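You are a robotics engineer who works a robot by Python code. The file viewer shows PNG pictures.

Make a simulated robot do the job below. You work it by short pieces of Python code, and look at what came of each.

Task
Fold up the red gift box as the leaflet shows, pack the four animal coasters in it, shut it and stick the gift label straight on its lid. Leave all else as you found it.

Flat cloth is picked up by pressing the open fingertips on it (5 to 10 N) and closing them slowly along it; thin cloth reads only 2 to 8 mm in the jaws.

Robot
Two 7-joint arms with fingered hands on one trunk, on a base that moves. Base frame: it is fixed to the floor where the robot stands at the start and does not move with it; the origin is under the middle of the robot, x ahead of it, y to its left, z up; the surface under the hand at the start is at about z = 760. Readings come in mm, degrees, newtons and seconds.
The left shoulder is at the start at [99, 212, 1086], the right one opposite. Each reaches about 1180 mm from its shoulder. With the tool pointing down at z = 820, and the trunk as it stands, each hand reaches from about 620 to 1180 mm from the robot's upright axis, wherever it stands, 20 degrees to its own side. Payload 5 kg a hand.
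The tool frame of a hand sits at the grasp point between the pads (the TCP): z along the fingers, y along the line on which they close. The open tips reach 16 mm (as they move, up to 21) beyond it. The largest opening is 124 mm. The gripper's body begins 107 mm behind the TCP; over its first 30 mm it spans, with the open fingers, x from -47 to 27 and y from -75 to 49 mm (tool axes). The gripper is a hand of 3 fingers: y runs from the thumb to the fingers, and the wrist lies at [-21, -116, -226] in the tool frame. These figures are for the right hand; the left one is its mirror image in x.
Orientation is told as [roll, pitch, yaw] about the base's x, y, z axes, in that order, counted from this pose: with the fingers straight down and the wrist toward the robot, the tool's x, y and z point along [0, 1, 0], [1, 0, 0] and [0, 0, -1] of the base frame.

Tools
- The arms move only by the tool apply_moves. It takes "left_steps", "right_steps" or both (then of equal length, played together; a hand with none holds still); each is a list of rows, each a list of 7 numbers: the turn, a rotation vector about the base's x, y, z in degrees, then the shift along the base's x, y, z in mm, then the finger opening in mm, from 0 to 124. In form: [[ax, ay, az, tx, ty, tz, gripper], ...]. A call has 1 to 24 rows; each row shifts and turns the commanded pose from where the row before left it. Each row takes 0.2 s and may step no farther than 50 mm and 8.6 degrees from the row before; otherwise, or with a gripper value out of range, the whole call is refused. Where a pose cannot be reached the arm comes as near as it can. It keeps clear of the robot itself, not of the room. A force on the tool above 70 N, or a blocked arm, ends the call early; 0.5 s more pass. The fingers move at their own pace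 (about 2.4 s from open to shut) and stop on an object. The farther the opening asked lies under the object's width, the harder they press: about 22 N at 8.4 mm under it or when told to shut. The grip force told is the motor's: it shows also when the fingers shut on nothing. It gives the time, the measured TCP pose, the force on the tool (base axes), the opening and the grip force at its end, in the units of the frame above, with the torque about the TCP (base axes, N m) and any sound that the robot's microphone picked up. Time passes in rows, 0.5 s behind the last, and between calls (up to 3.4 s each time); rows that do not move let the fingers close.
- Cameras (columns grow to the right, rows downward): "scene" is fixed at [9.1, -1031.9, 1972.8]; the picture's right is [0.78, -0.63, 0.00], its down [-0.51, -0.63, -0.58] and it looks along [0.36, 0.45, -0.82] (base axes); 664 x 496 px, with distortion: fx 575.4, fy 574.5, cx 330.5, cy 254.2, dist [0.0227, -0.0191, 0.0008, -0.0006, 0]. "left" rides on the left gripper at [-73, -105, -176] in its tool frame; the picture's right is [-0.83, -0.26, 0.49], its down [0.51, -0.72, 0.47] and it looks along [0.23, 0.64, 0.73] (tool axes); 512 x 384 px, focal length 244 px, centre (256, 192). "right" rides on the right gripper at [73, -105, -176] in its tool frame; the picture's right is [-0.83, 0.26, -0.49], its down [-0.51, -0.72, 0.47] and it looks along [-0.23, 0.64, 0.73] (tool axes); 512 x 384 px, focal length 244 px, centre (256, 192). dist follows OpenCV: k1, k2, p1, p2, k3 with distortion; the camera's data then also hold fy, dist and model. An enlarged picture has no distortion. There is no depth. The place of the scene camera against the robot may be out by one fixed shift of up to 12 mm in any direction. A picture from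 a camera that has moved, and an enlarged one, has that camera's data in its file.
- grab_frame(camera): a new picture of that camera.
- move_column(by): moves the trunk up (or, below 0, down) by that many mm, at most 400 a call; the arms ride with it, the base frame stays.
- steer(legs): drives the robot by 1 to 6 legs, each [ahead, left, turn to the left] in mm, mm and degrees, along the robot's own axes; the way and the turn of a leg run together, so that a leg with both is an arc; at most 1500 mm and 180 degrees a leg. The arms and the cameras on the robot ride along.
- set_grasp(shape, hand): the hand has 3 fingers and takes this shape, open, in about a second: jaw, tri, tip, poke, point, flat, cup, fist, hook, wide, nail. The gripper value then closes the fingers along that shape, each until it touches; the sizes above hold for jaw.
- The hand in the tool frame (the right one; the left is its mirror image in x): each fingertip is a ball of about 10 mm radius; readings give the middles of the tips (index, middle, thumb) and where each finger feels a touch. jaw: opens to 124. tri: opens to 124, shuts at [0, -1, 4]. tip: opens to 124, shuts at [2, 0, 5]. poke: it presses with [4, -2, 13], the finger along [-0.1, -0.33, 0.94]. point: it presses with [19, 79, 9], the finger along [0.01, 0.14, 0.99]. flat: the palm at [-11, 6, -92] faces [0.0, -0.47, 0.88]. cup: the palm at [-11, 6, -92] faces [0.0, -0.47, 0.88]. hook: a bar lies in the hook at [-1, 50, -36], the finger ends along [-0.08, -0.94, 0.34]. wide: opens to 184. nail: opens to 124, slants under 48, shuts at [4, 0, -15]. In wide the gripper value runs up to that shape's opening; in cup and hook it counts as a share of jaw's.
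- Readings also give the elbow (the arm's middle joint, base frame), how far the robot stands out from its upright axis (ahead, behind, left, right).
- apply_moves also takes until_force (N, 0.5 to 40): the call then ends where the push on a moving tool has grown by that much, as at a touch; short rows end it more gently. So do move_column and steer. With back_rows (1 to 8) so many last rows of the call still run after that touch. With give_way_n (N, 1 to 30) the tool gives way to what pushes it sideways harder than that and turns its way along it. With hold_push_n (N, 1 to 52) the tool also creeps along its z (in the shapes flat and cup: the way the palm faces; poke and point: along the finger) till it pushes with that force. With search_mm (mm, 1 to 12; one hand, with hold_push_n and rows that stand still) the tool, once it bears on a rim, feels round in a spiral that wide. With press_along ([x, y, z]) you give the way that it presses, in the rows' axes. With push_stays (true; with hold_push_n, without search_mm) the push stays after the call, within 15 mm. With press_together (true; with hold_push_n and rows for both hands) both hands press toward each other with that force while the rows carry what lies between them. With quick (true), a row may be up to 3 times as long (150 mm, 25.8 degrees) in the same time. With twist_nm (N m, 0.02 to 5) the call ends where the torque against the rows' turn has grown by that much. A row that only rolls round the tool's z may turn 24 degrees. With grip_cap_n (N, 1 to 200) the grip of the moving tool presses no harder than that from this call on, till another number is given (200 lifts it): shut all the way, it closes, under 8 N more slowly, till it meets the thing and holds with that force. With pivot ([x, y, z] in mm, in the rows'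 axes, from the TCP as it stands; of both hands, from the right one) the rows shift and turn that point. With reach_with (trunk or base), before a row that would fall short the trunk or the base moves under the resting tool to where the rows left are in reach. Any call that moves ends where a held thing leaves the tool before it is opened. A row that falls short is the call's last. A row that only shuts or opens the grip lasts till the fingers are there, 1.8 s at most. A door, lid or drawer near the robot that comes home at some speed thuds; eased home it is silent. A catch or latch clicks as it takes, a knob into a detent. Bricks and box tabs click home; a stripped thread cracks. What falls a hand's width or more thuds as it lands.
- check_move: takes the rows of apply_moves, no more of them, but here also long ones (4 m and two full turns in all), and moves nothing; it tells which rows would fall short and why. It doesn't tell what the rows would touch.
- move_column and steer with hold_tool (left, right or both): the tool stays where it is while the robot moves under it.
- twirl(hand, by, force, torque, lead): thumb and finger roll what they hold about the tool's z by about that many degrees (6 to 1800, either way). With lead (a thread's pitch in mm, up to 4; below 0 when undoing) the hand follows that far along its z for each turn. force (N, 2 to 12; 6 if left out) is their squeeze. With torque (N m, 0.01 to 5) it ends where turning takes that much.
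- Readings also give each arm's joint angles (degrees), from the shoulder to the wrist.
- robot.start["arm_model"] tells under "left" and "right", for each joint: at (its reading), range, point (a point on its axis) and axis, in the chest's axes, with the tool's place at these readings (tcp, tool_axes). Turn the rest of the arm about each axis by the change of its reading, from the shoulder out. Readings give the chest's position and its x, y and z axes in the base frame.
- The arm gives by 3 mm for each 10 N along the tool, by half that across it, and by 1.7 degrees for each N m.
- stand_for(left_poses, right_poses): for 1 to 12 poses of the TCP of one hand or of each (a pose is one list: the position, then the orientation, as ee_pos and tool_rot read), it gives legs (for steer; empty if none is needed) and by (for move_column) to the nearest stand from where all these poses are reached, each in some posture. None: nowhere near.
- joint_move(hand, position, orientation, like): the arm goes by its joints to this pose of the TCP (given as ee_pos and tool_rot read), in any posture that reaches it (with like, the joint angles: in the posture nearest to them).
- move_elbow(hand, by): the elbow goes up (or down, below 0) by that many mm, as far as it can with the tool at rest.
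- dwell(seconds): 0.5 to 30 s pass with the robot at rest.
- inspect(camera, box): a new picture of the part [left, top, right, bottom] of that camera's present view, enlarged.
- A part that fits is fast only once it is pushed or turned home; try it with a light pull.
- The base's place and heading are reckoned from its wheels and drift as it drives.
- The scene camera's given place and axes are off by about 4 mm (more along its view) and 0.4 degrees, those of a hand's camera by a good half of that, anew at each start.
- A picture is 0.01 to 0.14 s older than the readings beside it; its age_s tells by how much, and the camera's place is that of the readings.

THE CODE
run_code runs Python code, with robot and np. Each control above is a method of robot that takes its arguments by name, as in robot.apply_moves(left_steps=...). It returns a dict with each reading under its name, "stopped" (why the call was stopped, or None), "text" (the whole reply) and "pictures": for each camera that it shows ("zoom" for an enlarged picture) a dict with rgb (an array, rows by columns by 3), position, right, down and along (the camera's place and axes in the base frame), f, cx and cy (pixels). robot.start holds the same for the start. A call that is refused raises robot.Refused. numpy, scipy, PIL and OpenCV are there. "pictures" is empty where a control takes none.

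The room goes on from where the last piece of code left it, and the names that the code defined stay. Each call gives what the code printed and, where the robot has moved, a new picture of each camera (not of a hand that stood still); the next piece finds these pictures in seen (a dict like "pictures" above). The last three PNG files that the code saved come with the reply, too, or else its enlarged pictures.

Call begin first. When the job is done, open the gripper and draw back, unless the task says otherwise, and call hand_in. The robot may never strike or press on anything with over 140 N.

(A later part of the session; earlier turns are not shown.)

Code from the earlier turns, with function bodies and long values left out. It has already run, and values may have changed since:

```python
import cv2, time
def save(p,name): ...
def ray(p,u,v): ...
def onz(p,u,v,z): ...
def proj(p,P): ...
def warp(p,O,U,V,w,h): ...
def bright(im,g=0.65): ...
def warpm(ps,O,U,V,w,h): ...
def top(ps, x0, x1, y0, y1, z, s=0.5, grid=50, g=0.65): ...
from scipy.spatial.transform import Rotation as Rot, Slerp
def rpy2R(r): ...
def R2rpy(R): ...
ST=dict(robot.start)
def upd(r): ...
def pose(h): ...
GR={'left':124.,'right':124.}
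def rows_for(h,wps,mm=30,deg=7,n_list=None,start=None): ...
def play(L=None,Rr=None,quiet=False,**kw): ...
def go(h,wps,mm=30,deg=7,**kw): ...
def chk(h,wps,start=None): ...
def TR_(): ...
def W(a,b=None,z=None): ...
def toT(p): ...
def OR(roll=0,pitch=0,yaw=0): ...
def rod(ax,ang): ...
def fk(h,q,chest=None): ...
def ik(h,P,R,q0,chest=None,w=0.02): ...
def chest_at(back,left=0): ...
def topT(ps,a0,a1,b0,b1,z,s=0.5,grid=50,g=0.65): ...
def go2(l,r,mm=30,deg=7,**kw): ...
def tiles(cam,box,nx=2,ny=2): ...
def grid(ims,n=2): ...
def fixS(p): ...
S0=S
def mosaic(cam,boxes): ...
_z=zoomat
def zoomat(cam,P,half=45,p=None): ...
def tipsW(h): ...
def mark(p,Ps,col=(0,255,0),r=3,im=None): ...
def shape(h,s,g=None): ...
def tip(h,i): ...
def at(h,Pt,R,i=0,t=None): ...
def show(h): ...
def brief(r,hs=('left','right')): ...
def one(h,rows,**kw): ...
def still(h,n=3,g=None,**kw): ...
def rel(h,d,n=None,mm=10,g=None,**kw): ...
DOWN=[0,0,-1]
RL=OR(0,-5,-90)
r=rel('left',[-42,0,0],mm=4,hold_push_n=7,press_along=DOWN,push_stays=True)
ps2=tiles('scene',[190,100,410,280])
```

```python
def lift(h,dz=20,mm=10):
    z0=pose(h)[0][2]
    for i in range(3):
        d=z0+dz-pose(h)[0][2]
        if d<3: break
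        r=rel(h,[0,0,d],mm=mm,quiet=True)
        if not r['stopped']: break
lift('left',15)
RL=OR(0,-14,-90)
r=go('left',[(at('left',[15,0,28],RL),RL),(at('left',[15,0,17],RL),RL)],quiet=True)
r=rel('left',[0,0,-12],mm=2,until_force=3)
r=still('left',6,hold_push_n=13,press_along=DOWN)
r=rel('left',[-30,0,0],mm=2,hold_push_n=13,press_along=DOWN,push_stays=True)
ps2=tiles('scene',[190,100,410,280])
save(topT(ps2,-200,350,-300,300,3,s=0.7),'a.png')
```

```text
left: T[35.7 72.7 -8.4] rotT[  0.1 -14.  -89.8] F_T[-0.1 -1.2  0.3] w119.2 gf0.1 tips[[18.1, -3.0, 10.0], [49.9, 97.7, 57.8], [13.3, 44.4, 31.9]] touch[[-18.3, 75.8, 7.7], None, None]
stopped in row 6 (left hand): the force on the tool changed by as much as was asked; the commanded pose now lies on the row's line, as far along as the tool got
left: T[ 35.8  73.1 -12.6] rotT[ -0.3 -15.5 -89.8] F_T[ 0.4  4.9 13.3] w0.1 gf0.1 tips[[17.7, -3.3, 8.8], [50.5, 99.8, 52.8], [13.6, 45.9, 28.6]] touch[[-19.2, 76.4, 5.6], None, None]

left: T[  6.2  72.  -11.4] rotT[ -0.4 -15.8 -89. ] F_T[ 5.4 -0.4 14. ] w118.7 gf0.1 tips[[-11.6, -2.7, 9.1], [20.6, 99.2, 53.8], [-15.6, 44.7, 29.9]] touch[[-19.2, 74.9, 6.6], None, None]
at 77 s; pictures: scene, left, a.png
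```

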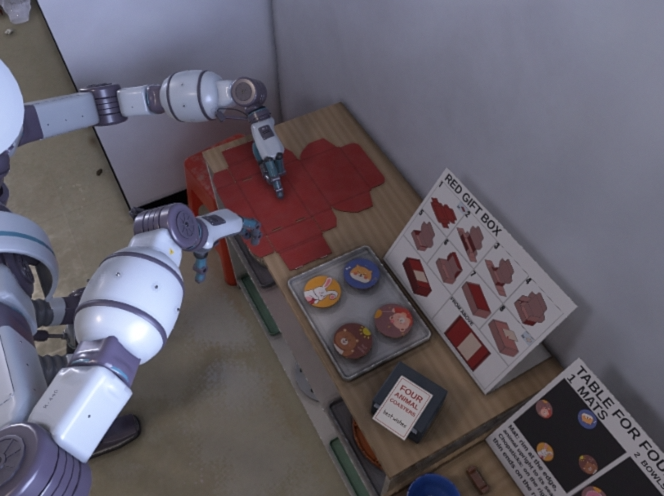

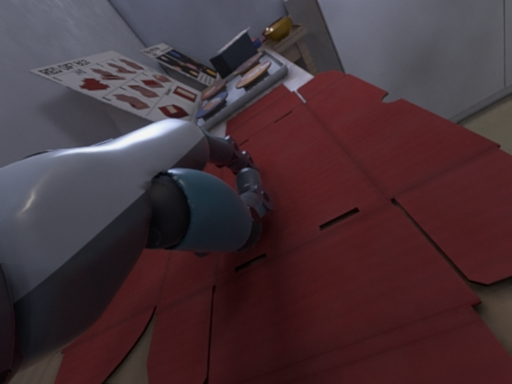

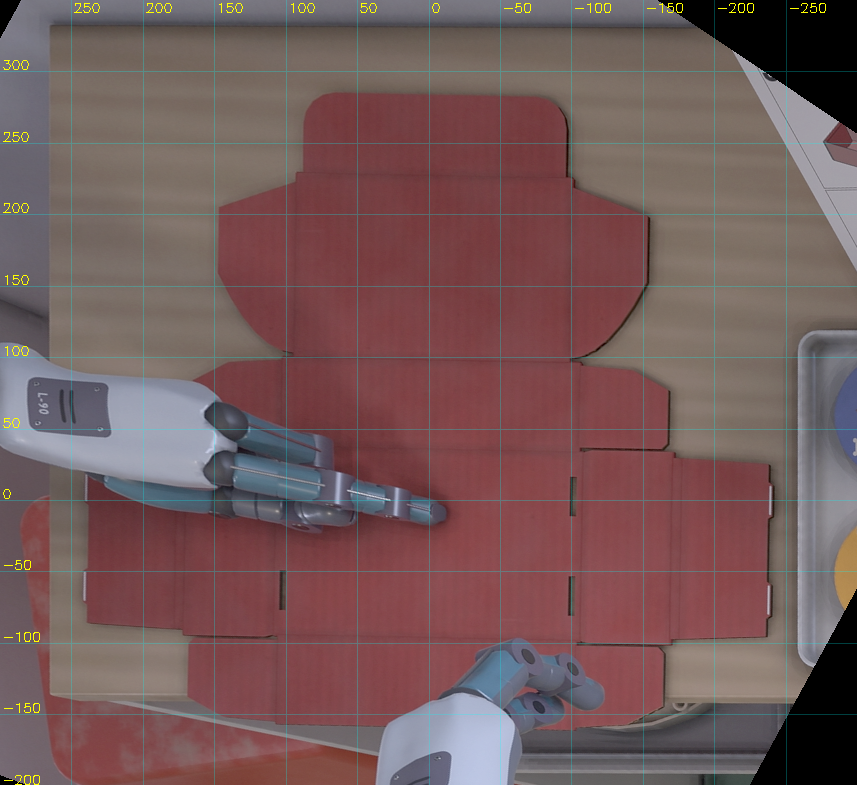

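```python
BX=dict(a=-31.5,b=0.5,yaw=-0.8,z=0)
ANG={k:0. for k in['F','K','L','T','FL','FR','KL','KR','SL','SR','TL','TR','IL','IR','DL','DR']}
def panels():
    P={}
    P['B']=(None,None,None,[(-66,-106),(-66,106),(66,106),(66,-106)])
    P['F']=('B',(-66,0),(0,1),[(-66,-104),(-129,-104),(-129,104),(-66,104)])
    P['K']=('B',(66,0),(0,-1),[(66,-104),(129,-104),(129,104),(66,104)])
    P['L']=('K',(129,0),(0,-1),[(129,-98),(258,-98),(258,98),(129,98)])
    P['T']=('L',(258,0),(0,-1),[(258,-92),(297,-92),(310,-86),(315,-73),(315,73),(310,86),(297,92),(258,92)])
    for n,s in(('L',1),('R',-1)):
        P['F'+n]=('F',(0,104*s),(s,0),[(-69,104*s),(-69,166*s),(-111,166*s),(-124,142*s),(-127,104*s)])
        P['K'+n]=('K',(0,104*s),(s,0),[(69,104*s),(69,166*s),(111,166*s),(124,142*s),(127,104*s)])
        P['S'+n]=('B',(0,106*s),(s,0),[(-67,106*s),(-67,171*s),(67,171*s),(67,106*s)])
        P['T'+n]=('S'+n,(0,171*s),(s,0),[(-63,171*s),(-63,177*s),(63,177*s),(63,171*s)])
        P['I'+n]=('T'+n,(0,177*s),(s,0),[(-63,177*s),(-60,239*s),(60,239*s),(63,177*s)])
        P['D'+n]=('L',(0,98*s),(s,0),[(131,98*s),(136,112*s),(149,127*s),(166,140*s),(186,151*s),(232,151*s),(251,98*s)])
    return P
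PN=panels(); HZ=1.5
def ptf(n,ang=None,bx=None):
    ang=ang or ANG; bx=bx or BX
    par,hp,ax,_=PN[n]
    if par is None: return Rot.from_euler('z',bx['yaw'],degrees=True).as_matrix(),np.array([bx['a'],bx['b'],bx.get('z',0)])
    R,t=ptf(par,ang,bx); Ri=rod(np.array([*ax,0.]),np.radians(ang[n])); p=np.array([*hp,HZ])
    return R@Ri,R@(p-Ri@p)+t
def pp(n,a,b,z=1.5,**over):
    R,t=ptf(n,{**ANG,**over}); return R@np.array([a,b,z])+t
def B(a,b,z): return pp('B',a,b,z)
def wire(p,names=None,col=(0,255,0),z=1.5,im=None,**over):
    im=bright(p['rgb']).copy() if im is None else im
    ov=im.copy()
    for n in names or PN:
        pts=np.array([W(pp(n,a,b,z,**over)) for a,b in PN[n][3]])
        for i in range(len(pts)):
            seg=np.linspace(pts[i],pts[(i+1)%len(pts)],8)
            ok=(seg-p['position'])@np.array(p['along'])>20
            if ok.sum()<2: continue
            uv=proj(p,seg[ok]); cv2.polylines(ov,[np.round(uv*8).astype(np.int32)],False,col,1,cv2.LINE_AA,3)
    return cv2.addWeighted(im,0.45,ov,0.55,0)
def cam(c):
    p=robot.grab_frame(camera=c)['pictures'][c]
    return fixS(p) if c=='scene' else p
def up(p,k=2):
    q=dict(p); q['rgb']=cv2.resize(p['rgb'],None,fx=k,fy=k,interpolation=cv2.INTER_CUBIC)
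    q['f']=p['f']*k; q['cx']=(p['cx']+.5)*k-.5; q['cy']=(p['cy']+.5)*k-.5
    if 'fy' in p: q['fy']=p['fy']*k
    return q
def ORB(r=0,p=0,y=0): return OR(r,p,y+BX['yaw'])
shape('right','flat',124); still('right',4,quiet=True); print(ST['right_fingertips'])
RR=OR(0,0,0)
wp=[(at('right',[-230,-50,60],RR,1),RR),(at('right',[-190,-50,-22],RR,1),RR),(at('right',[-153,-50,-22],RR,1),RR)]
print(chk('right',wp))
```

```text
right flat [[15.4, 118.6, -31.1], [-14.6, 131.4, -24.3], [52.3, 69.0, -57.7]]
[[15.4, 118.6, -31.1], [-14.6, 131.4, -24.3], [52.3, 69.0, -57.7]]
right hand would fall short: row 1, 2, 3 (row 1: joint 4 at its end (1 is at the shoulder); short by 295.0 mm and 20.0 degrees; the last pose is in reach with the trunk moved by 50.0 mm; with reach_with the robot looks for a place from which the rows are in reach)
right fingertips at the last pose, as now bent (base frame): [[394.0, -110.0, 745.0], [400.0, -142.0, 738.0], [351.0, -65.0, 772.0]]
at 80 s; pictures: scene, right
```

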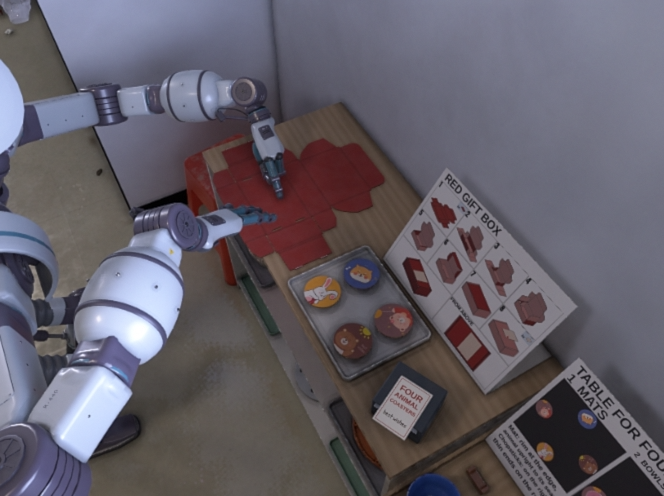

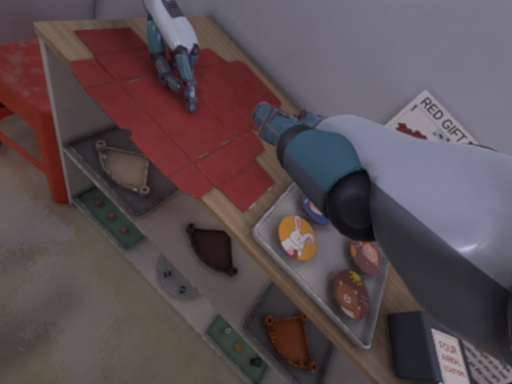

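```python
for yw in(40,50,60):
    RR=OR(0,0,yw)
    wp=[(at('right',[-190,-150,150],RR,1),RR),(at('right',[-180,-45,20],RR,1),RR),(at('right',[-180,-45,-25],RR,1),RR),(at('right',[-153,-35,-25],RR,1),RR)]
    print(yw,chk('right',wp))
```

```text
40 right hand would fall short: row 1, 2, 3, 4 (row 1: joint 4 at its end (1 is at the shoulder); short by 90.0 mm and 18.0 degrees; another posture of the arm reaches the last pose; with reach_with the robot looks for a place from which the rows are in reach)
right fingertips at the last pose, as now bent (base frame): [[378.0, -107.0, 742.0], [403.0, -128.0, 735.0], [316.0, -100.0, 769.0]]
50 right hand would fall short: row 2 (row 2: joint 4 at its end (1 is at the shoulder); short by 155.0 mm and 0.0 degrees; another posture of the arm reaches the last pose; with reach_with the robot looks for a place from which the rows are in reach)
right fingertips at the last pose, as now bent (base frame): [[375.0, -112.0, 742.0], [404.0, -128.0, 735.0], [313.0, -116.0, 769.0]]
60 every row is in reach
right fingertips at the last pose, as now bent (base frame): [[372.0, -117.0, 742.0], [404.0, -128.0, 735.0], [312.0, -132.0, 769.0]]
at 80 s; pictures: scene
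```

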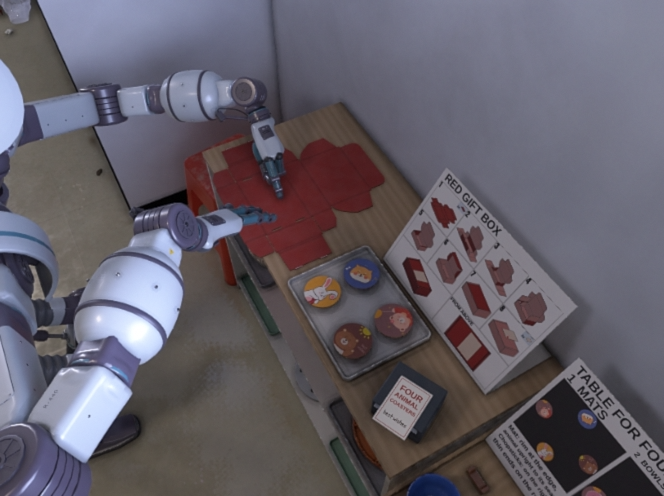

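```python
RR=OR(0,0,60)
wp=[(at('right',[-190,-150,150],RR,1),RR),(at('right',[-185,-45,20],RR,1),RR),(at('right',[-185,-45,-27],RR,1),RR)]
r=go('right',wp)
r=go('right',(at('right',[-154,-35,-27],RR,1),RR),mm=5,until_force=3)
save(wire(up(cam('left'))),'a.png'); save(wire(up(cam('right'))),'b.png')
```

```text
right: T[-261.7 -150.3  -51.3] rotT[-0.1  0.  59.8] F_T[-1.1  0.  -0.2] w119.1 gf0.1 tips[[-215.4, -39.6, -21.2], [-183.0, -44.1, -27.0], [-271.3, -64.6, 7.2]] touchNone

right: T[-237.4 -142.2  -52. ] rotT[-0.3  0.  60.1] F_T[-1.9  0.8 -0.2] w119.1 gf0.0 tips[[-191.7, -31.2, -22.0], [-160.3, -36.5, -27.7], [-247.6, -56.4, 6.3]] touch[None, [-23.4, 111.2, -55.7], None]
stopped in row 7 (right hand): the force on the tool changed by as much as was asked; the commanded pose now lies on the row's line, as far along as the tool got
at 85 s; pictures: scene, right, left, a.png, b.png
```

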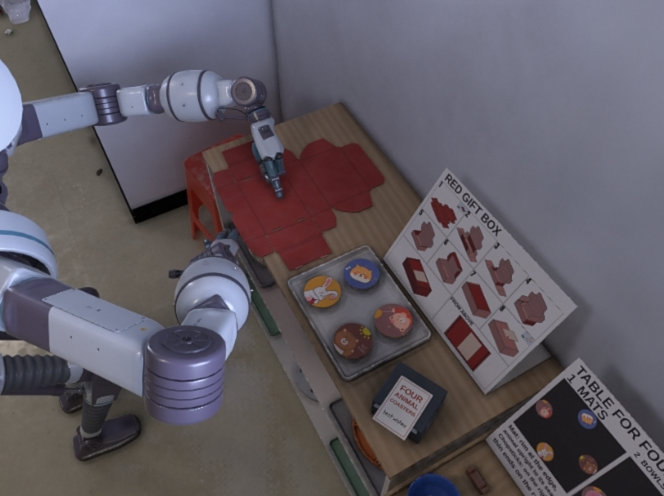

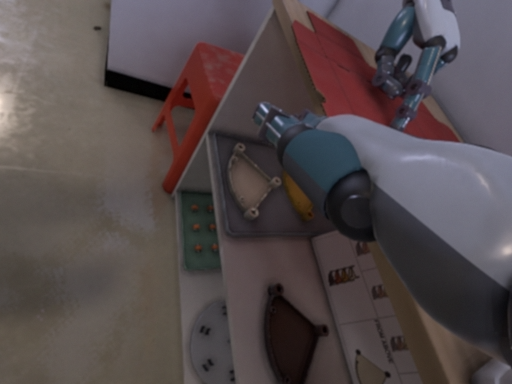

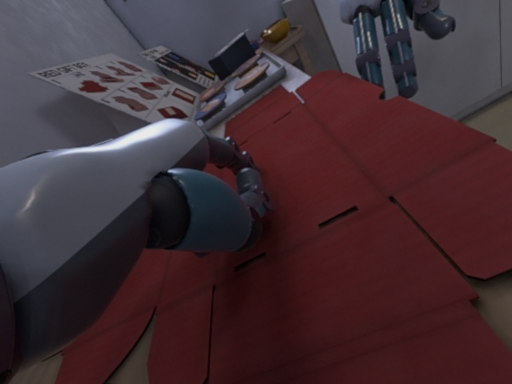

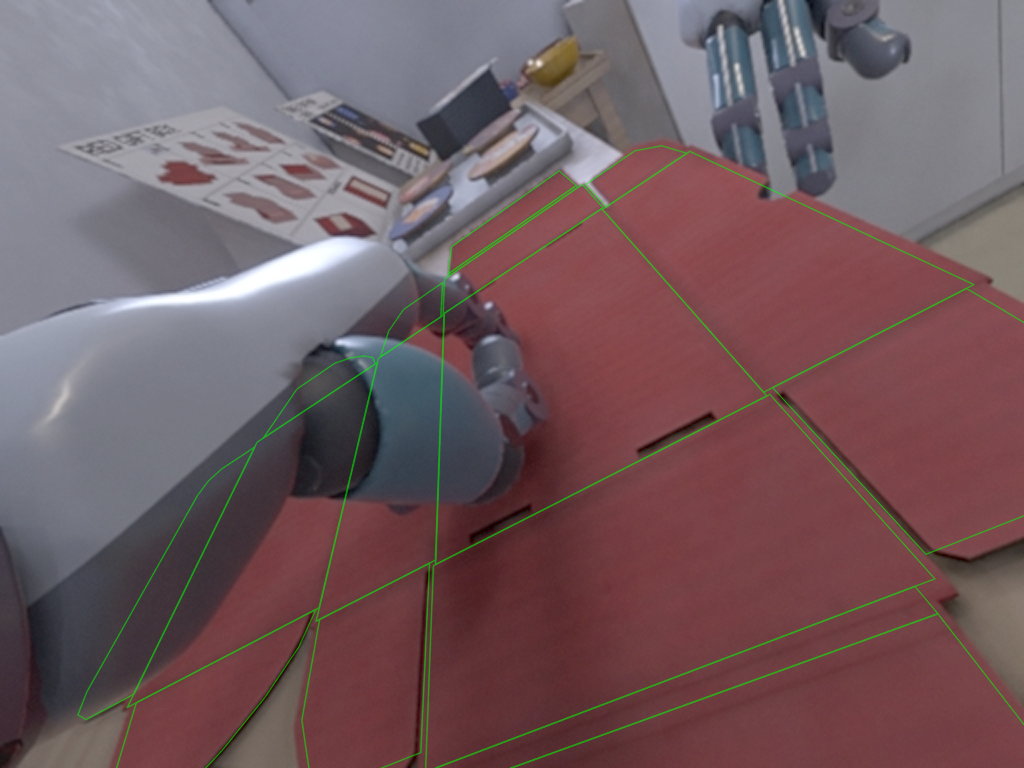

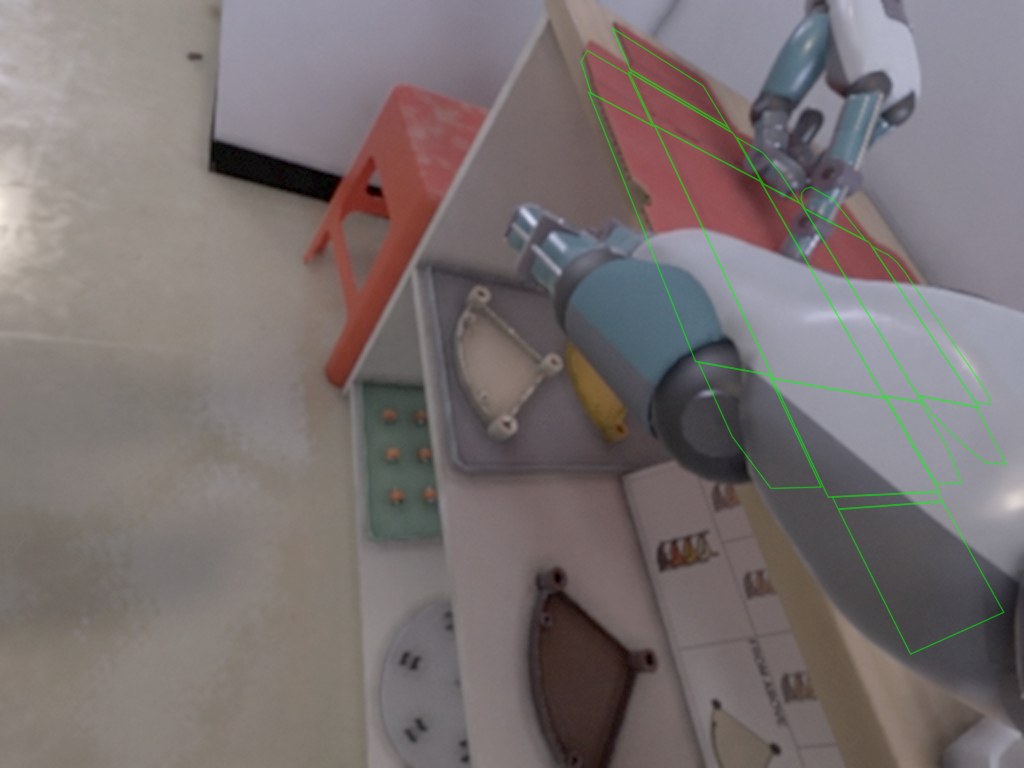

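```python
BX['a']=-32.5; BX['b']=1.5
r=rel('right',[-15,0,0],quiet=True)
RR=OR(0,-15,60)
r=go('right',[(at('right',[-180,-40,-40],RR,1),RR),(at('right',[-151,-35,-40],RR,1),RR)],mm=8)
r=go('right',[(at('right',[-151,-35,-10],RR,1),RR)],mm=4)
r=go('right',[(at('right',[-151,-35,14],RR,1),RR),(at('right',[-141,-35,27],RR,1),RR)],mm=4)
brief(r)
save(wire(up(cam('left')),['B','F','FL','FR'],F=45),'a.png')
```

```text
right: T[-225.1 -129.3  -96.3] rotT[ -0.1 -14.8  60.2] F_T[ 0.3  0.2 -0.1] w119.1 gf0.0 tips[[-185.3, -28.4, -36.8], [-151.5, -33.7, -39.4], [-243.8, -58.6, -22.0]] touchNone

right: T[-224.8 -132.5  -68.4] rotT[ -0.4 -15.1  60. ] F_T[-2.1 -0.6 -2.6] w119.1 gf0.0 tips[[-184.9, -31.9, -8.4], [-152.6, -36.2, -12.2], [-243.7, -61.9, 5.9]] touch[None, [-21.6, 109.8, -56.1], None]

right: T[-213.2 -131.2  -28.1] rotT[ -0.2 -15.1  60.6] F_T[-3.4  0.9 -2.5] w119.1 gf0.1 tips[[-174.4, -30.2, 31.9], [-141.5, -32.2, 30.9], [-232.7, -60.9, 46.4]] touch[None, [-20.5, 122.2, -47.4], None]

left: T[  6.   72.5 -10.3] rotT[ -0.1 -16.  -89.7] F_T[ 3.7 -1.  12.7] w0.0 gf0.0 tips[[-12.7, -1.8, 11.0], [20.3, 99.8, 54.9], [-16.3, 45.7, 31.0]] touch[[-19.3, 76.7, 6.5], None, None]
right: T[-213.2 -131.2  -28.1] rotT[ -0.2 -15.1  60.6] F_T[-3.4  0.9 -2.5] w119.1 gf0.1 tips[[-174.4, -30.2, 31.9], [-141.5, -32.2, 30.9], [-232.7, -60.9, 46.4]] touch[None, [-20.5, 122.2, -47.4], None]
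at 94 s; pictures: scene, right, a.png
```

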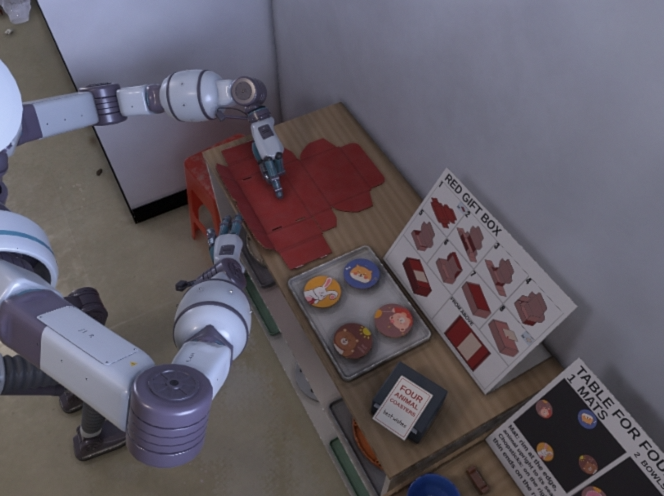

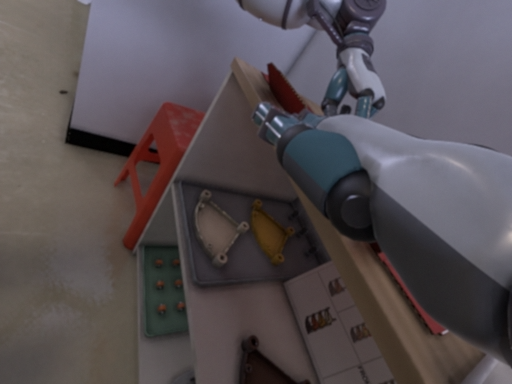

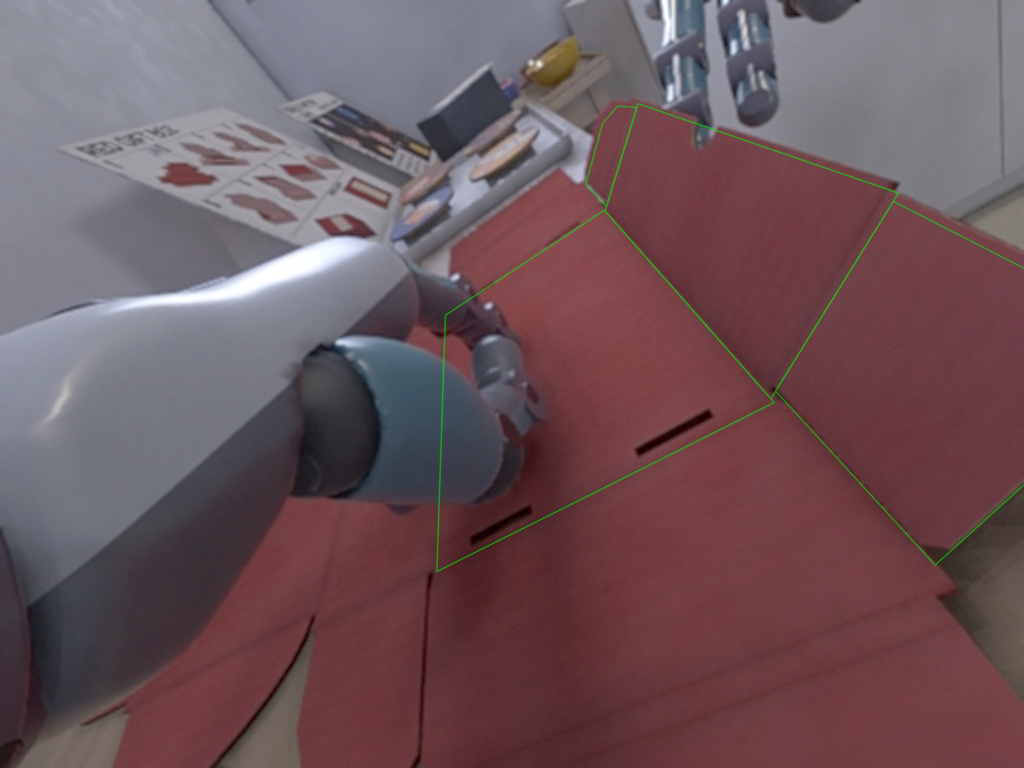

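```python
def arcF(th,rho=47,b=-35,offs=12): return pp('F',-66-rho,b,1.5-offs,F=th)
wp=[(at('right',arcF(t),RR,1),RR) for t in range(60,111,10)]
r=go('right',wp,mm=5)
p1=up(cam('left'))
wp=[(at('right',arcF(t),RR,1),RR) for t in (100,90,80,70,60,50)]
r=go('right',wp,mm=6)
p2=up(cam('left'))
def multi(p,key,vals,names,**o):
    im=bright(p['rgb']).copy(); cols=[(0,255,0),(255,255,0),(0,255,255),(255,0,255),(255,255,255)]
    for k,v in enumerate(vals):
        im=wire(p,names,cols[k%5],im=im,**{key:v},**o); cv2.putText(im,f'{key}={v}',(5,20+18*k),0,0.55,cols[k%5],1)
    return im
save(multi(p1,'F',[100,110,120],['F','FL']),'a.png'); save(multi(p2,'F',[60,70,80,90],['F','FL']),'b.png')
```

```text
right: T[-166.9 -130.8   -8. ] rotT[  0.1 -15.4  60. ] F_T[-2.5  2.4  2.5] w119.1 gf0.1 tips[[-127.0, -30.6, 52.6], [-92.5, -33.0, 51.8], [-185.6, -60.9, 67.0]] touch[None, [-21.8, 141.3, -26.0], None]

right: T[-212.8 -131.   -29.4] rotT[  0.6 -14.7  59.4] F_T[ 0.3 -0.4 -0.2] w119.1 gf0.1 tips[[-171.2, -30.8, 30.1], [-138.2, -35.5, 27.3], [-229.9, -60.5, 45.4]] touchNone
at 100 s; pictures: scene, left, a.png, b.png
```

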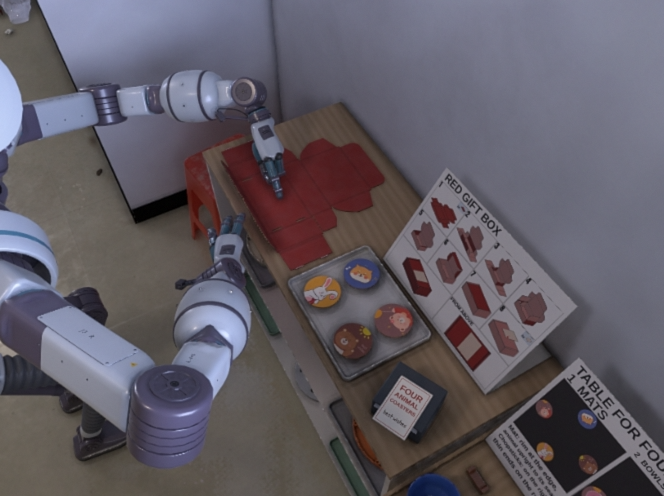

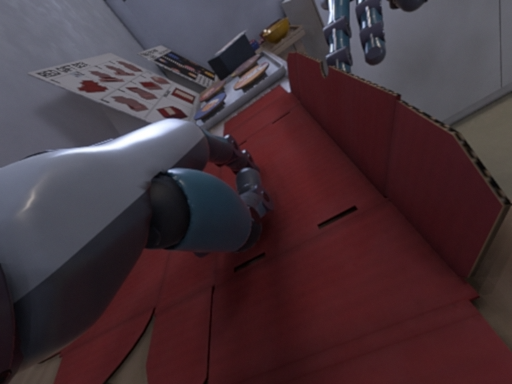

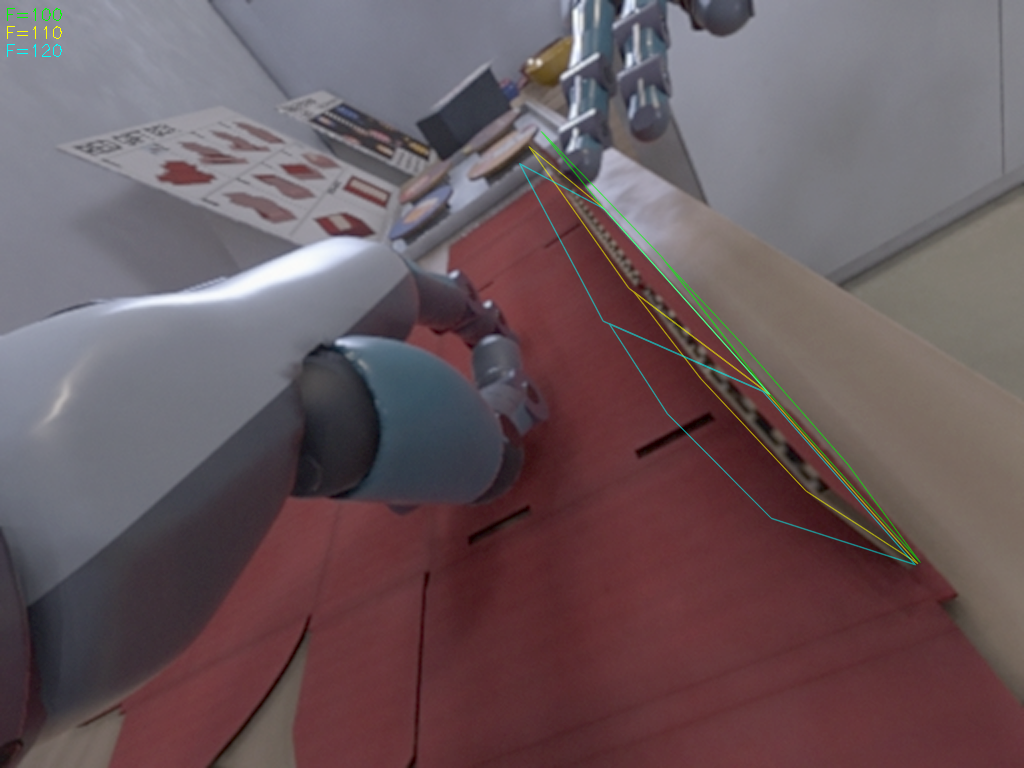

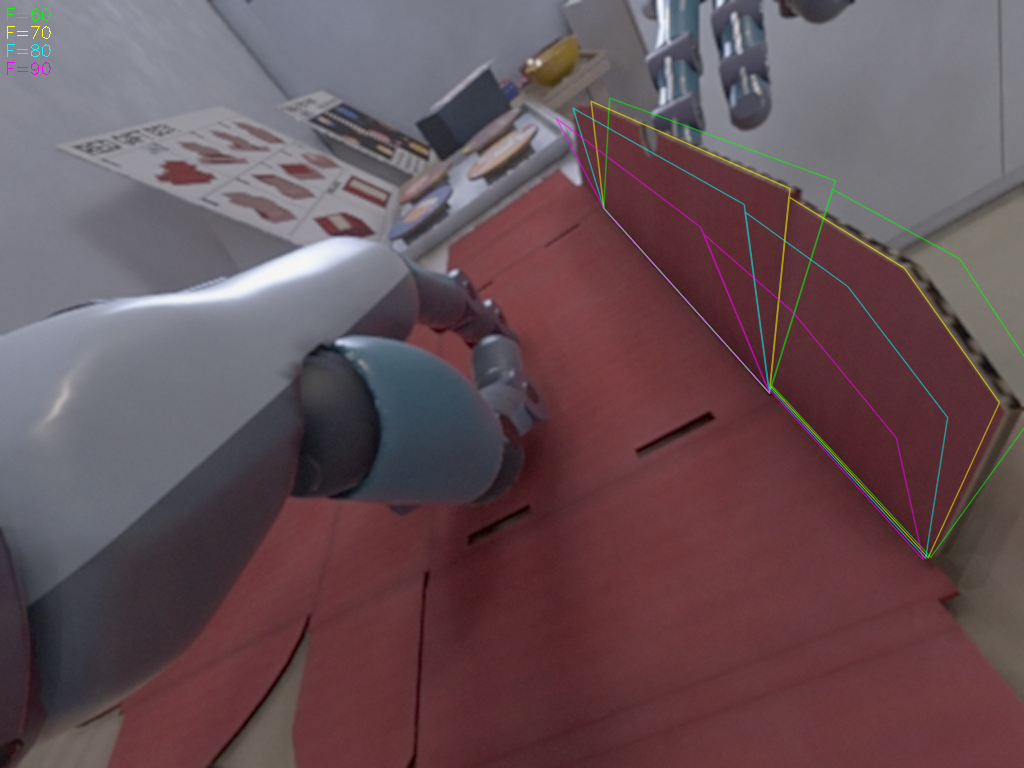

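```python
wp=[(at('right',arcF(t,45),RR,1),RR) for t in (70,85,100,110,120,130,140)]
r=go('right',wp,mm=5)
r=still('right',4)
p1=up(cam('left'))
wp=[(at('right',arcF(t,45),RR,1),RR) for t in (130,115,100,85,70,55)]
r=go('right',wp,mm=6)
p2=up(cam('left'))
save(multi(p1,'F',[130,140],['F','FL']),'a.png'); save(multi(p2,'F',[80,90,100],['F','FL']),'b.png')
```

```text
right: T[-149.  -128.5  -17.7] rotT[ -0.8 -15.4  60.5] F_T[-5.  -1.2  1. ] w119.1 gf0.0 tips[[-110.3, -27.7, 42.7], [-77.1, -29.8, 42.4], [-169.0, -58.1, 56.5]] touch[None, [-19.7, 134.3, -21.0], None]

right: T[-147.8 -127.9  -16. ] rotT[ -0.6 -15.6  60.7] F_T[-3.1  0.2  4.2] w119.1 gf0.0 tips[[-109.5, -27.2, 44.8], [-74.5, -29.8, 43.9], [-168.0, -57.9, 58.6]] touch[None, [-20.2, 133.4, -20.4], None]

right: T[-207.5 -131.   -29.7] rotT[  0.2 -14.3  58.9] F_T[-1.4  0.3  0.6] w119.1 gf0.1 tips[[-165.0, -30.6, 28.9], [-132.2, -35.2, 25.8], [-224.1, -59.5, 44.4]] touchNone
at 109 s; pictures: scene, right, left, a.png, b.png
```

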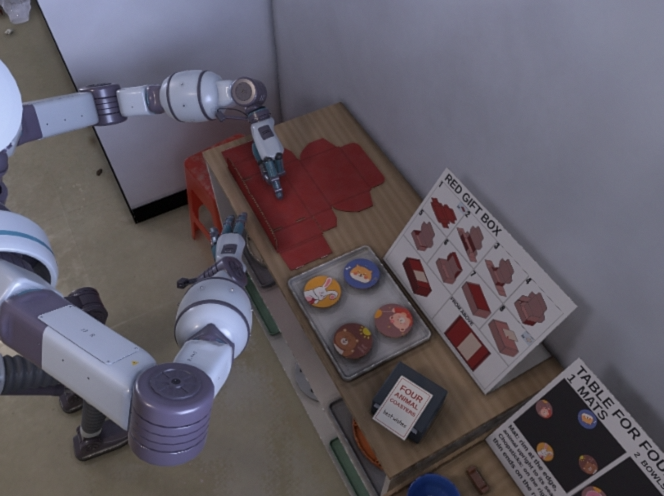

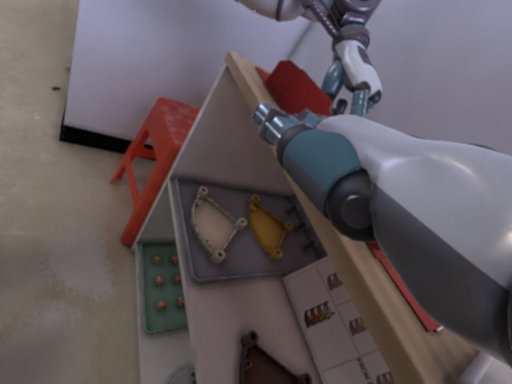

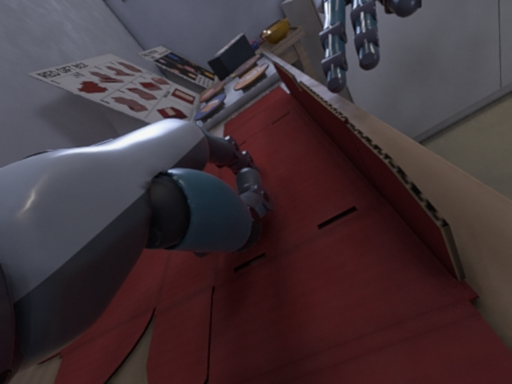

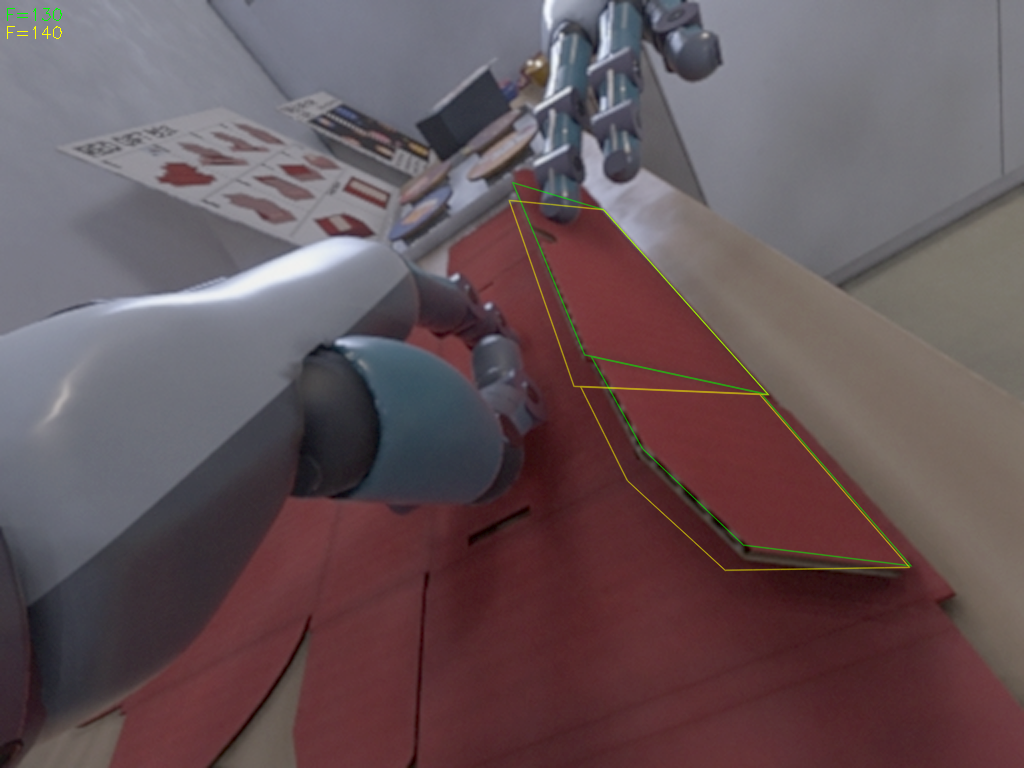

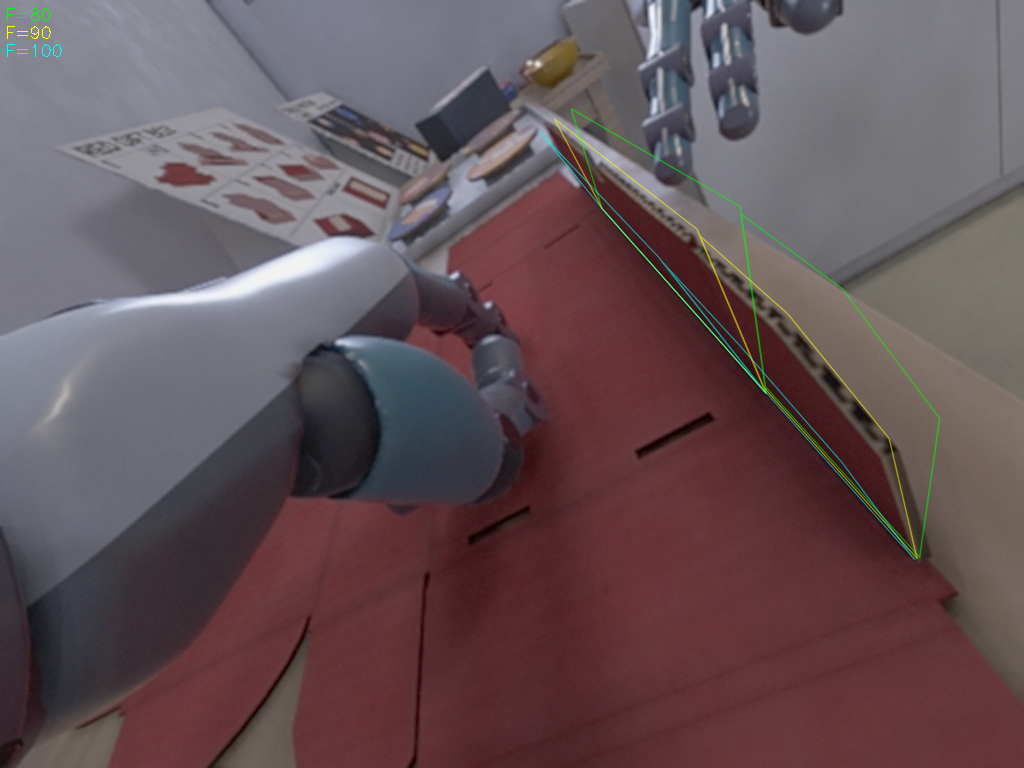

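```python
ANG['F']=92
r=go('right',[(at('right',[-190,-60,60],RR,1),RR),(at('right',[-170,-130,150],OR(0,0,60),1),OR(0,0,60))],quiet=True)
FLAT={'left':np.array([14.6,131.3,-24.2]),'right':np.array([-14.6,131.3,-24.2])}
POINT={'left':np.array([-19.3,78.2,-0.3]),'right':np.array([19.3,78.2,-0.3])}
def ikT(h,Pt,o,t,q0=None):
    R=OR(*o); P=W(Pt)-R@t
    q,e,mg=ik(h,P,R,np.array(ST[h+'_joint angles']) if q0 is None else q0)
    _,_,pts=fk(h,q)
    return f"{Pt} {o} err{e:.0f} mg{mg:.0f} q{q.round(0)} elbow{toT(pts[3]).round(0)} wrist{toT(pts[5]).round(0)}"
for Pt,o in(([175,285,-30],[0,-10,-90]),([175,285,-30],[0,-10,-70]),([150,220,40],[0,-10,-90]),([50,220,50],[0,-10,-110]),([50,70,50],[0,-10,-110]),([0,70,50],[0,-10,-110]),([160,160,12],[0,-10,-90])):
    print(ikT('left',Pt,o,FLAT['left']))
for Pt,o in(([-98,0,45],[0,0,0]),([-98,140,45],[0,0,0]),([-98,0,135],[0,0,0])):
    print(ikT('right',Pt,o,np.zeros(3)))
    print(ikT('left',Pt,o,np.zeros(3)))
```

```text
[175, 285, -30] [0, -10, -90] err14 mg7 q[ 109.   23.  -33.    9.   83.  -95. -109.] elbow[-239.  399.  225.] wrist[164. 557. 130.]
[175, 285, -30] [0, -10, -70] err0 mg38 q[ 89.  40. -39.  55.  98. -77. -74.] elbow[-356.  523.  125.] wrist[ 86. 549. 125.]
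[150, 220, 40] [0, -10, -90] err0 mg25 q[105.  35. -56.  42. 110. -90. -88.] elbow[-286.  478.  202.] wrist[157. 498. 195.]
[50, 220, 50] [0, -10, -110] err0 mg16 q[ 109.   38.  -69.   47.  119.  -99. -100.] elbow[-291.  497.  226.] wrist[151. 479. 205.]
[50, 70, 50] [0, -10, -110] err0 mg24 q[107.  32. -66.  58. 116. -91. -88.] elbow[-273.  457.  201.] wrist[151. 329. 205.]
[0, 70, 50] [0, -10, -110] err0 mg28 q[103.  38. -65.  71. 117. -87. -82.] elbow[-306.  502.  190.] wrist[101. 329. 205.]
[160, 160, 12] [0, -10, -90] err0 mg29 q[103.  31. -54.  43. 107. -86. -86.] elbow[-276.  450.  181.] wrist[167. 438. 167.]
[-98, 0, 45] [0, 0, 0] err0 mg2 q[-42. 145.  68. 125.  52. -75.  99.] elbow[-264. -441.  404.] wrist[-214.  -21.  271.]
[-98, 0, 45] [0, 0, 0] err0 mg22 q[117.  33. -88. 122.  45. -90.  88.] elbow[-261.  462.  264.] wrist[-214.   21.  271.]
[-98, 140, 45] [0, 0, 0] err75 mg0 q[-62. 147.  90. 123.  44. -81.  92.] elbow[-251. -422.  269.] wrist[-217.   20.  264.]
[-98, 140, 45] [0, 0, 0] err0 mg16 q[113.  51. -84. 128.  46. -83.  77.] elbow[-357.  580.  260.] wrist[-214.  161.  271.]
[-98, 0, 135] [0, 0, 0] err0 mg3 q[-33. 144.  72. 125.  62. -76.  95.] elbow[-283. -447.  462.] wrist[-214.  -21.  361.]
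[-98, 0, 135] [0, 0, 0] err0 mg21 q[130.  33. -90. 123.  57. -89.  89.] elbow[-257.  462.  360.] wrist[-214.   21.  361.]
at 111 s; pictures: scene, right
```

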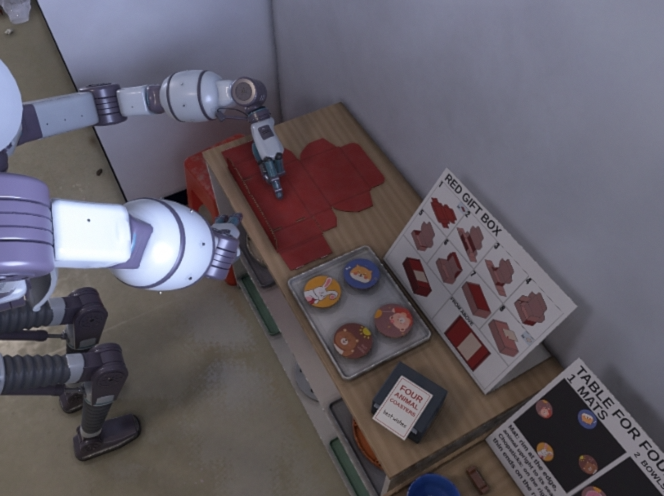

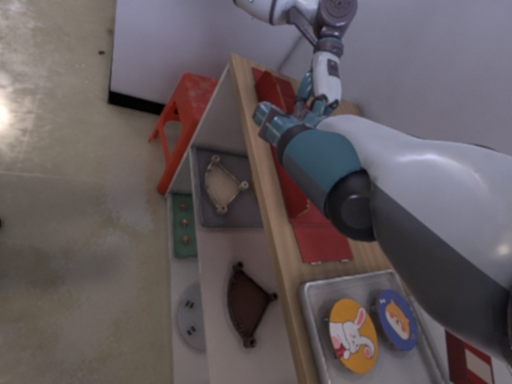

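```python
p0=np.array([509.7,88.4,959.6]);Rh=rpy2R([0.2,0.2,-10.2])
zA=fixS(_z('scene',p0+[0,0,50],42,p=S0)); zB=zoomat('scene',p0+[20,0,50],46)
def inx(z,uv,x,d=(0,0)):
    o,dd=ray(z,uv[0]-d[0],uv[1]-d[1]); o=Rh.T@(o-p0); dd=Rh.T@dd
    return o+dd*(x-o[0])/dd[0]
for z,t,uv in((zA,[-19.3,78.2,-.3],(576,302)),(zA,[-2.3,34.3,-14.6],(459,298)),(zA,[-3.3,-34.5,-16.4],(314,341)),(zA,[-6,5.4,5.1],(406,357)),(zB,[-15.5,117.5,-30.7],(546,249))):
    print(np.array(uv)-proj(z,p0+Rh@np.array(t)))
d=(5,7)
print('point',[inx(zA,uv,x,d) for uv,x in(((457,147),-14),((533,237),-27),((565,284),-28),((271,165),-22),((358,277),-24),((448,300),-35),((440,242),3))])
print('nail',[inx(zA,uv,x,d) for uv,x in(((452,160),-14),((525,224),-19),((501,281),-15),((275,168),-22),((240,268),-12),((258,358),-17))])
print('tip',[inx(zA,uv,x,d) for uv,x in(((450,158),-14),((437,277),-20),((423,333),-17),((290,165),-22),((293,270),-12),((346,337),-13))])
print('flat',[inx(zB,uv,x,d) for uv,x in(((378,188),-14),((478,224),-25),((525,247),-25),((208,203),-22),((343,238),-40),((427,265),-47),((476,178),5))])
print('wide',[inx(zB,uv,x,d) for uv,x in(((378,190),-14),((476,222),-21),((510,255),-19),((218,195),-22),((183,283),-12),((157,367),-15))])
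print(ST['right_joint angles'])
for q0 in([110,40,-60,110,70,-80,30],):
    print(ikT('right',[-170,-130,150],[0,0,60],FLAT['right'],np.array(q0,float)))
    print(ikT('right',[-94,57,40],[0,0,20],np.zeros(3),np.array(q0,float)))
    print(ikT('right',[-20,80,12],[0,-5,110],POINT['right'],np.array(q0,float)))
```

```text
[15.4 -2.8]
[8.7 9.9]
[9.4 5.2]
[6.4 8.3]
[3.6 7.1]
point [array([-14. ,  43. , -98.4]), array([-27. ,  65.9, -51.9]), array([-28. ,  76.9, -22.8]), array([ -22. ,  -38.3, -124.5]), array([-24. , -12.7, -58.9]), array([-35. ,  21.2, -41.2]), array([  3. ,  33.3, -40.5])]
nail [array([-14. ,  39.8, -92.9]), array([-19. ,  65.8, -53.2]), array([-15. ,  52.2, -24.7]), array([ -22. ,  -36.9, -122.5]), array([-12. , -58.4, -72.8]), array([-17. , -61. , -29.3])]
tip [array([-14. ,  39.1, -94.2]), array([-20. ,  22.5, -42.2]), array([-17. ,  12.6, -13.2]), array([ -22. ,  -30.6, -121.6]), array([-12. , -36.6, -63.2]), array([-13. , -20.5, -21.3])]
flat [array([-14. ,  39.1, -94.3]), array([-25. ,  81.1, -65.8]), array([-25. , 102.9, -44.2]), array([ -22. ,  -42.1, -121.3]), array([-40. ,  11. , -94.6]), array([-47. ,  46.2, -70.9]), array([  5. ,  93.4, -67.3])]
wide [array([-14. ,  38.9, -93.2]), array([-21. ,  81.6, -64. ]), array([-19. ,  96.9, -37.5]), array([ -22. ,  -36.9, -123.7]), array([-12. , -59.4, -76.3]), array([-15. , -81.2, -38.2])]
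[21.3, 146.6, -10.5, 136.2, 30.1, 16.9, 69.5]
[-170, -130, 150] [0, 0, 60] err0 mg8 q[ 85.  84. -43. 136.  97. -60. -10.] elbow[-589. -668.  297.] wrist[-288. -347.  351.]
[-94, 57, 40] [0, 0, 20] err0 mg23 q[113.  35. -84. 121.  46. -79.  68.] elbow[-265. -439.  242.] wrist[-195.   -3.  266.]
[-20, 80, 12] [0, -5, 110] err0 mg35 q[105.  28. -68.  75. 108. -80. -68.] elbow[-253. -383.  184.] wrist[  91. -106.  219.]
at 111 s; pictures: 149_zoom.png, 150_zoom.png
```

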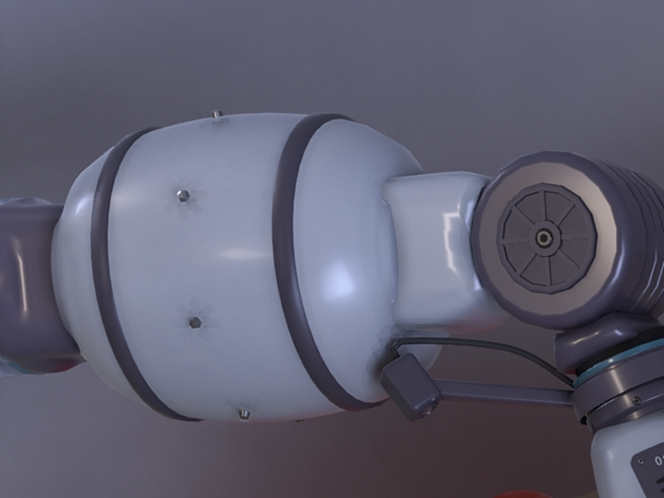

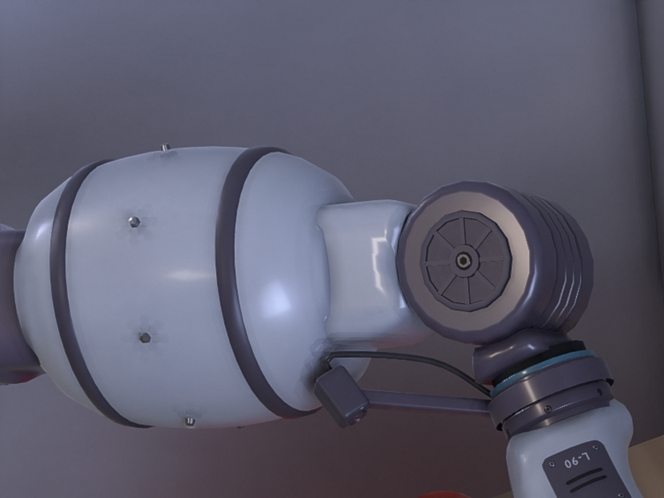

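```python
lift('left',60,mm=15)
RL=OR(0,0,-60)
r=go('left',[(at('left',[-10,60,130],OR(0,-5,-90)),OR(0,-5,-90)),(at('left',[0,260,170],RL),RL)])
shape('right','jaw',50)
RR=OR(0,0,50)
r=go('right',(W(-100,-150,170),RR)); print(ST['right_joint angles'],toT(ST['right_elbow']))
r=upd(robot.move_elbow(hand='right',by=-400)); brief(r,['right']); print(ST['right_joint angles'],toT(ST['right_elbow']))
```

```text
left: T[-18.  336.8 170.9] rotT[ -0.3   0.2 -59.8] F_T[-0.3 -0.1  0.1] w0.0 gf0.0 tips[[4.5, 259.6, 170.5], [-9.2, 351.1, 241.1], [-18.6, 293.4, 203.2]] touchNone

right jaw [[8.7, 34.6, 5.0], [-16.2, 34.6, 4.9], [-0.3, -36.0, 4.3]]
right: T[-100.1 -143.9  169.2] rotT[ 0.2  0.2 49.7] F_T[ 0.1 -0.1  0.1] w49.7 gf0.0 tips[[-84.4, -111.9, 164.1], [-65.4, -128.0, 164.1], [-123.2, -171.6, 165.0]] touchNone

[7.1, 146.7, 16.3, 120.5, -27.0, 14.2, 147.9] [-438.1 -447.1  667.6]
right: T[ -99.3 -145.6  168.4] rotT[ 0.2  0.4 49.9] F_T[-0.4  0.   0.1] w49.7 gf0.0 tips[[-83.7, -113.5, 163.2], [-64.7, -129.6, 163.2], [-122.3, -173.3, 164.4]] touchNone
right hand out of reach, approached as far as the arm can: row 1
[3.3, 138.5, 24.3, 120.6, -54.8, 20.4, 172.0] [-439.  -502.6  623.4]
at 122 s; pictures: scene, right, left
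```

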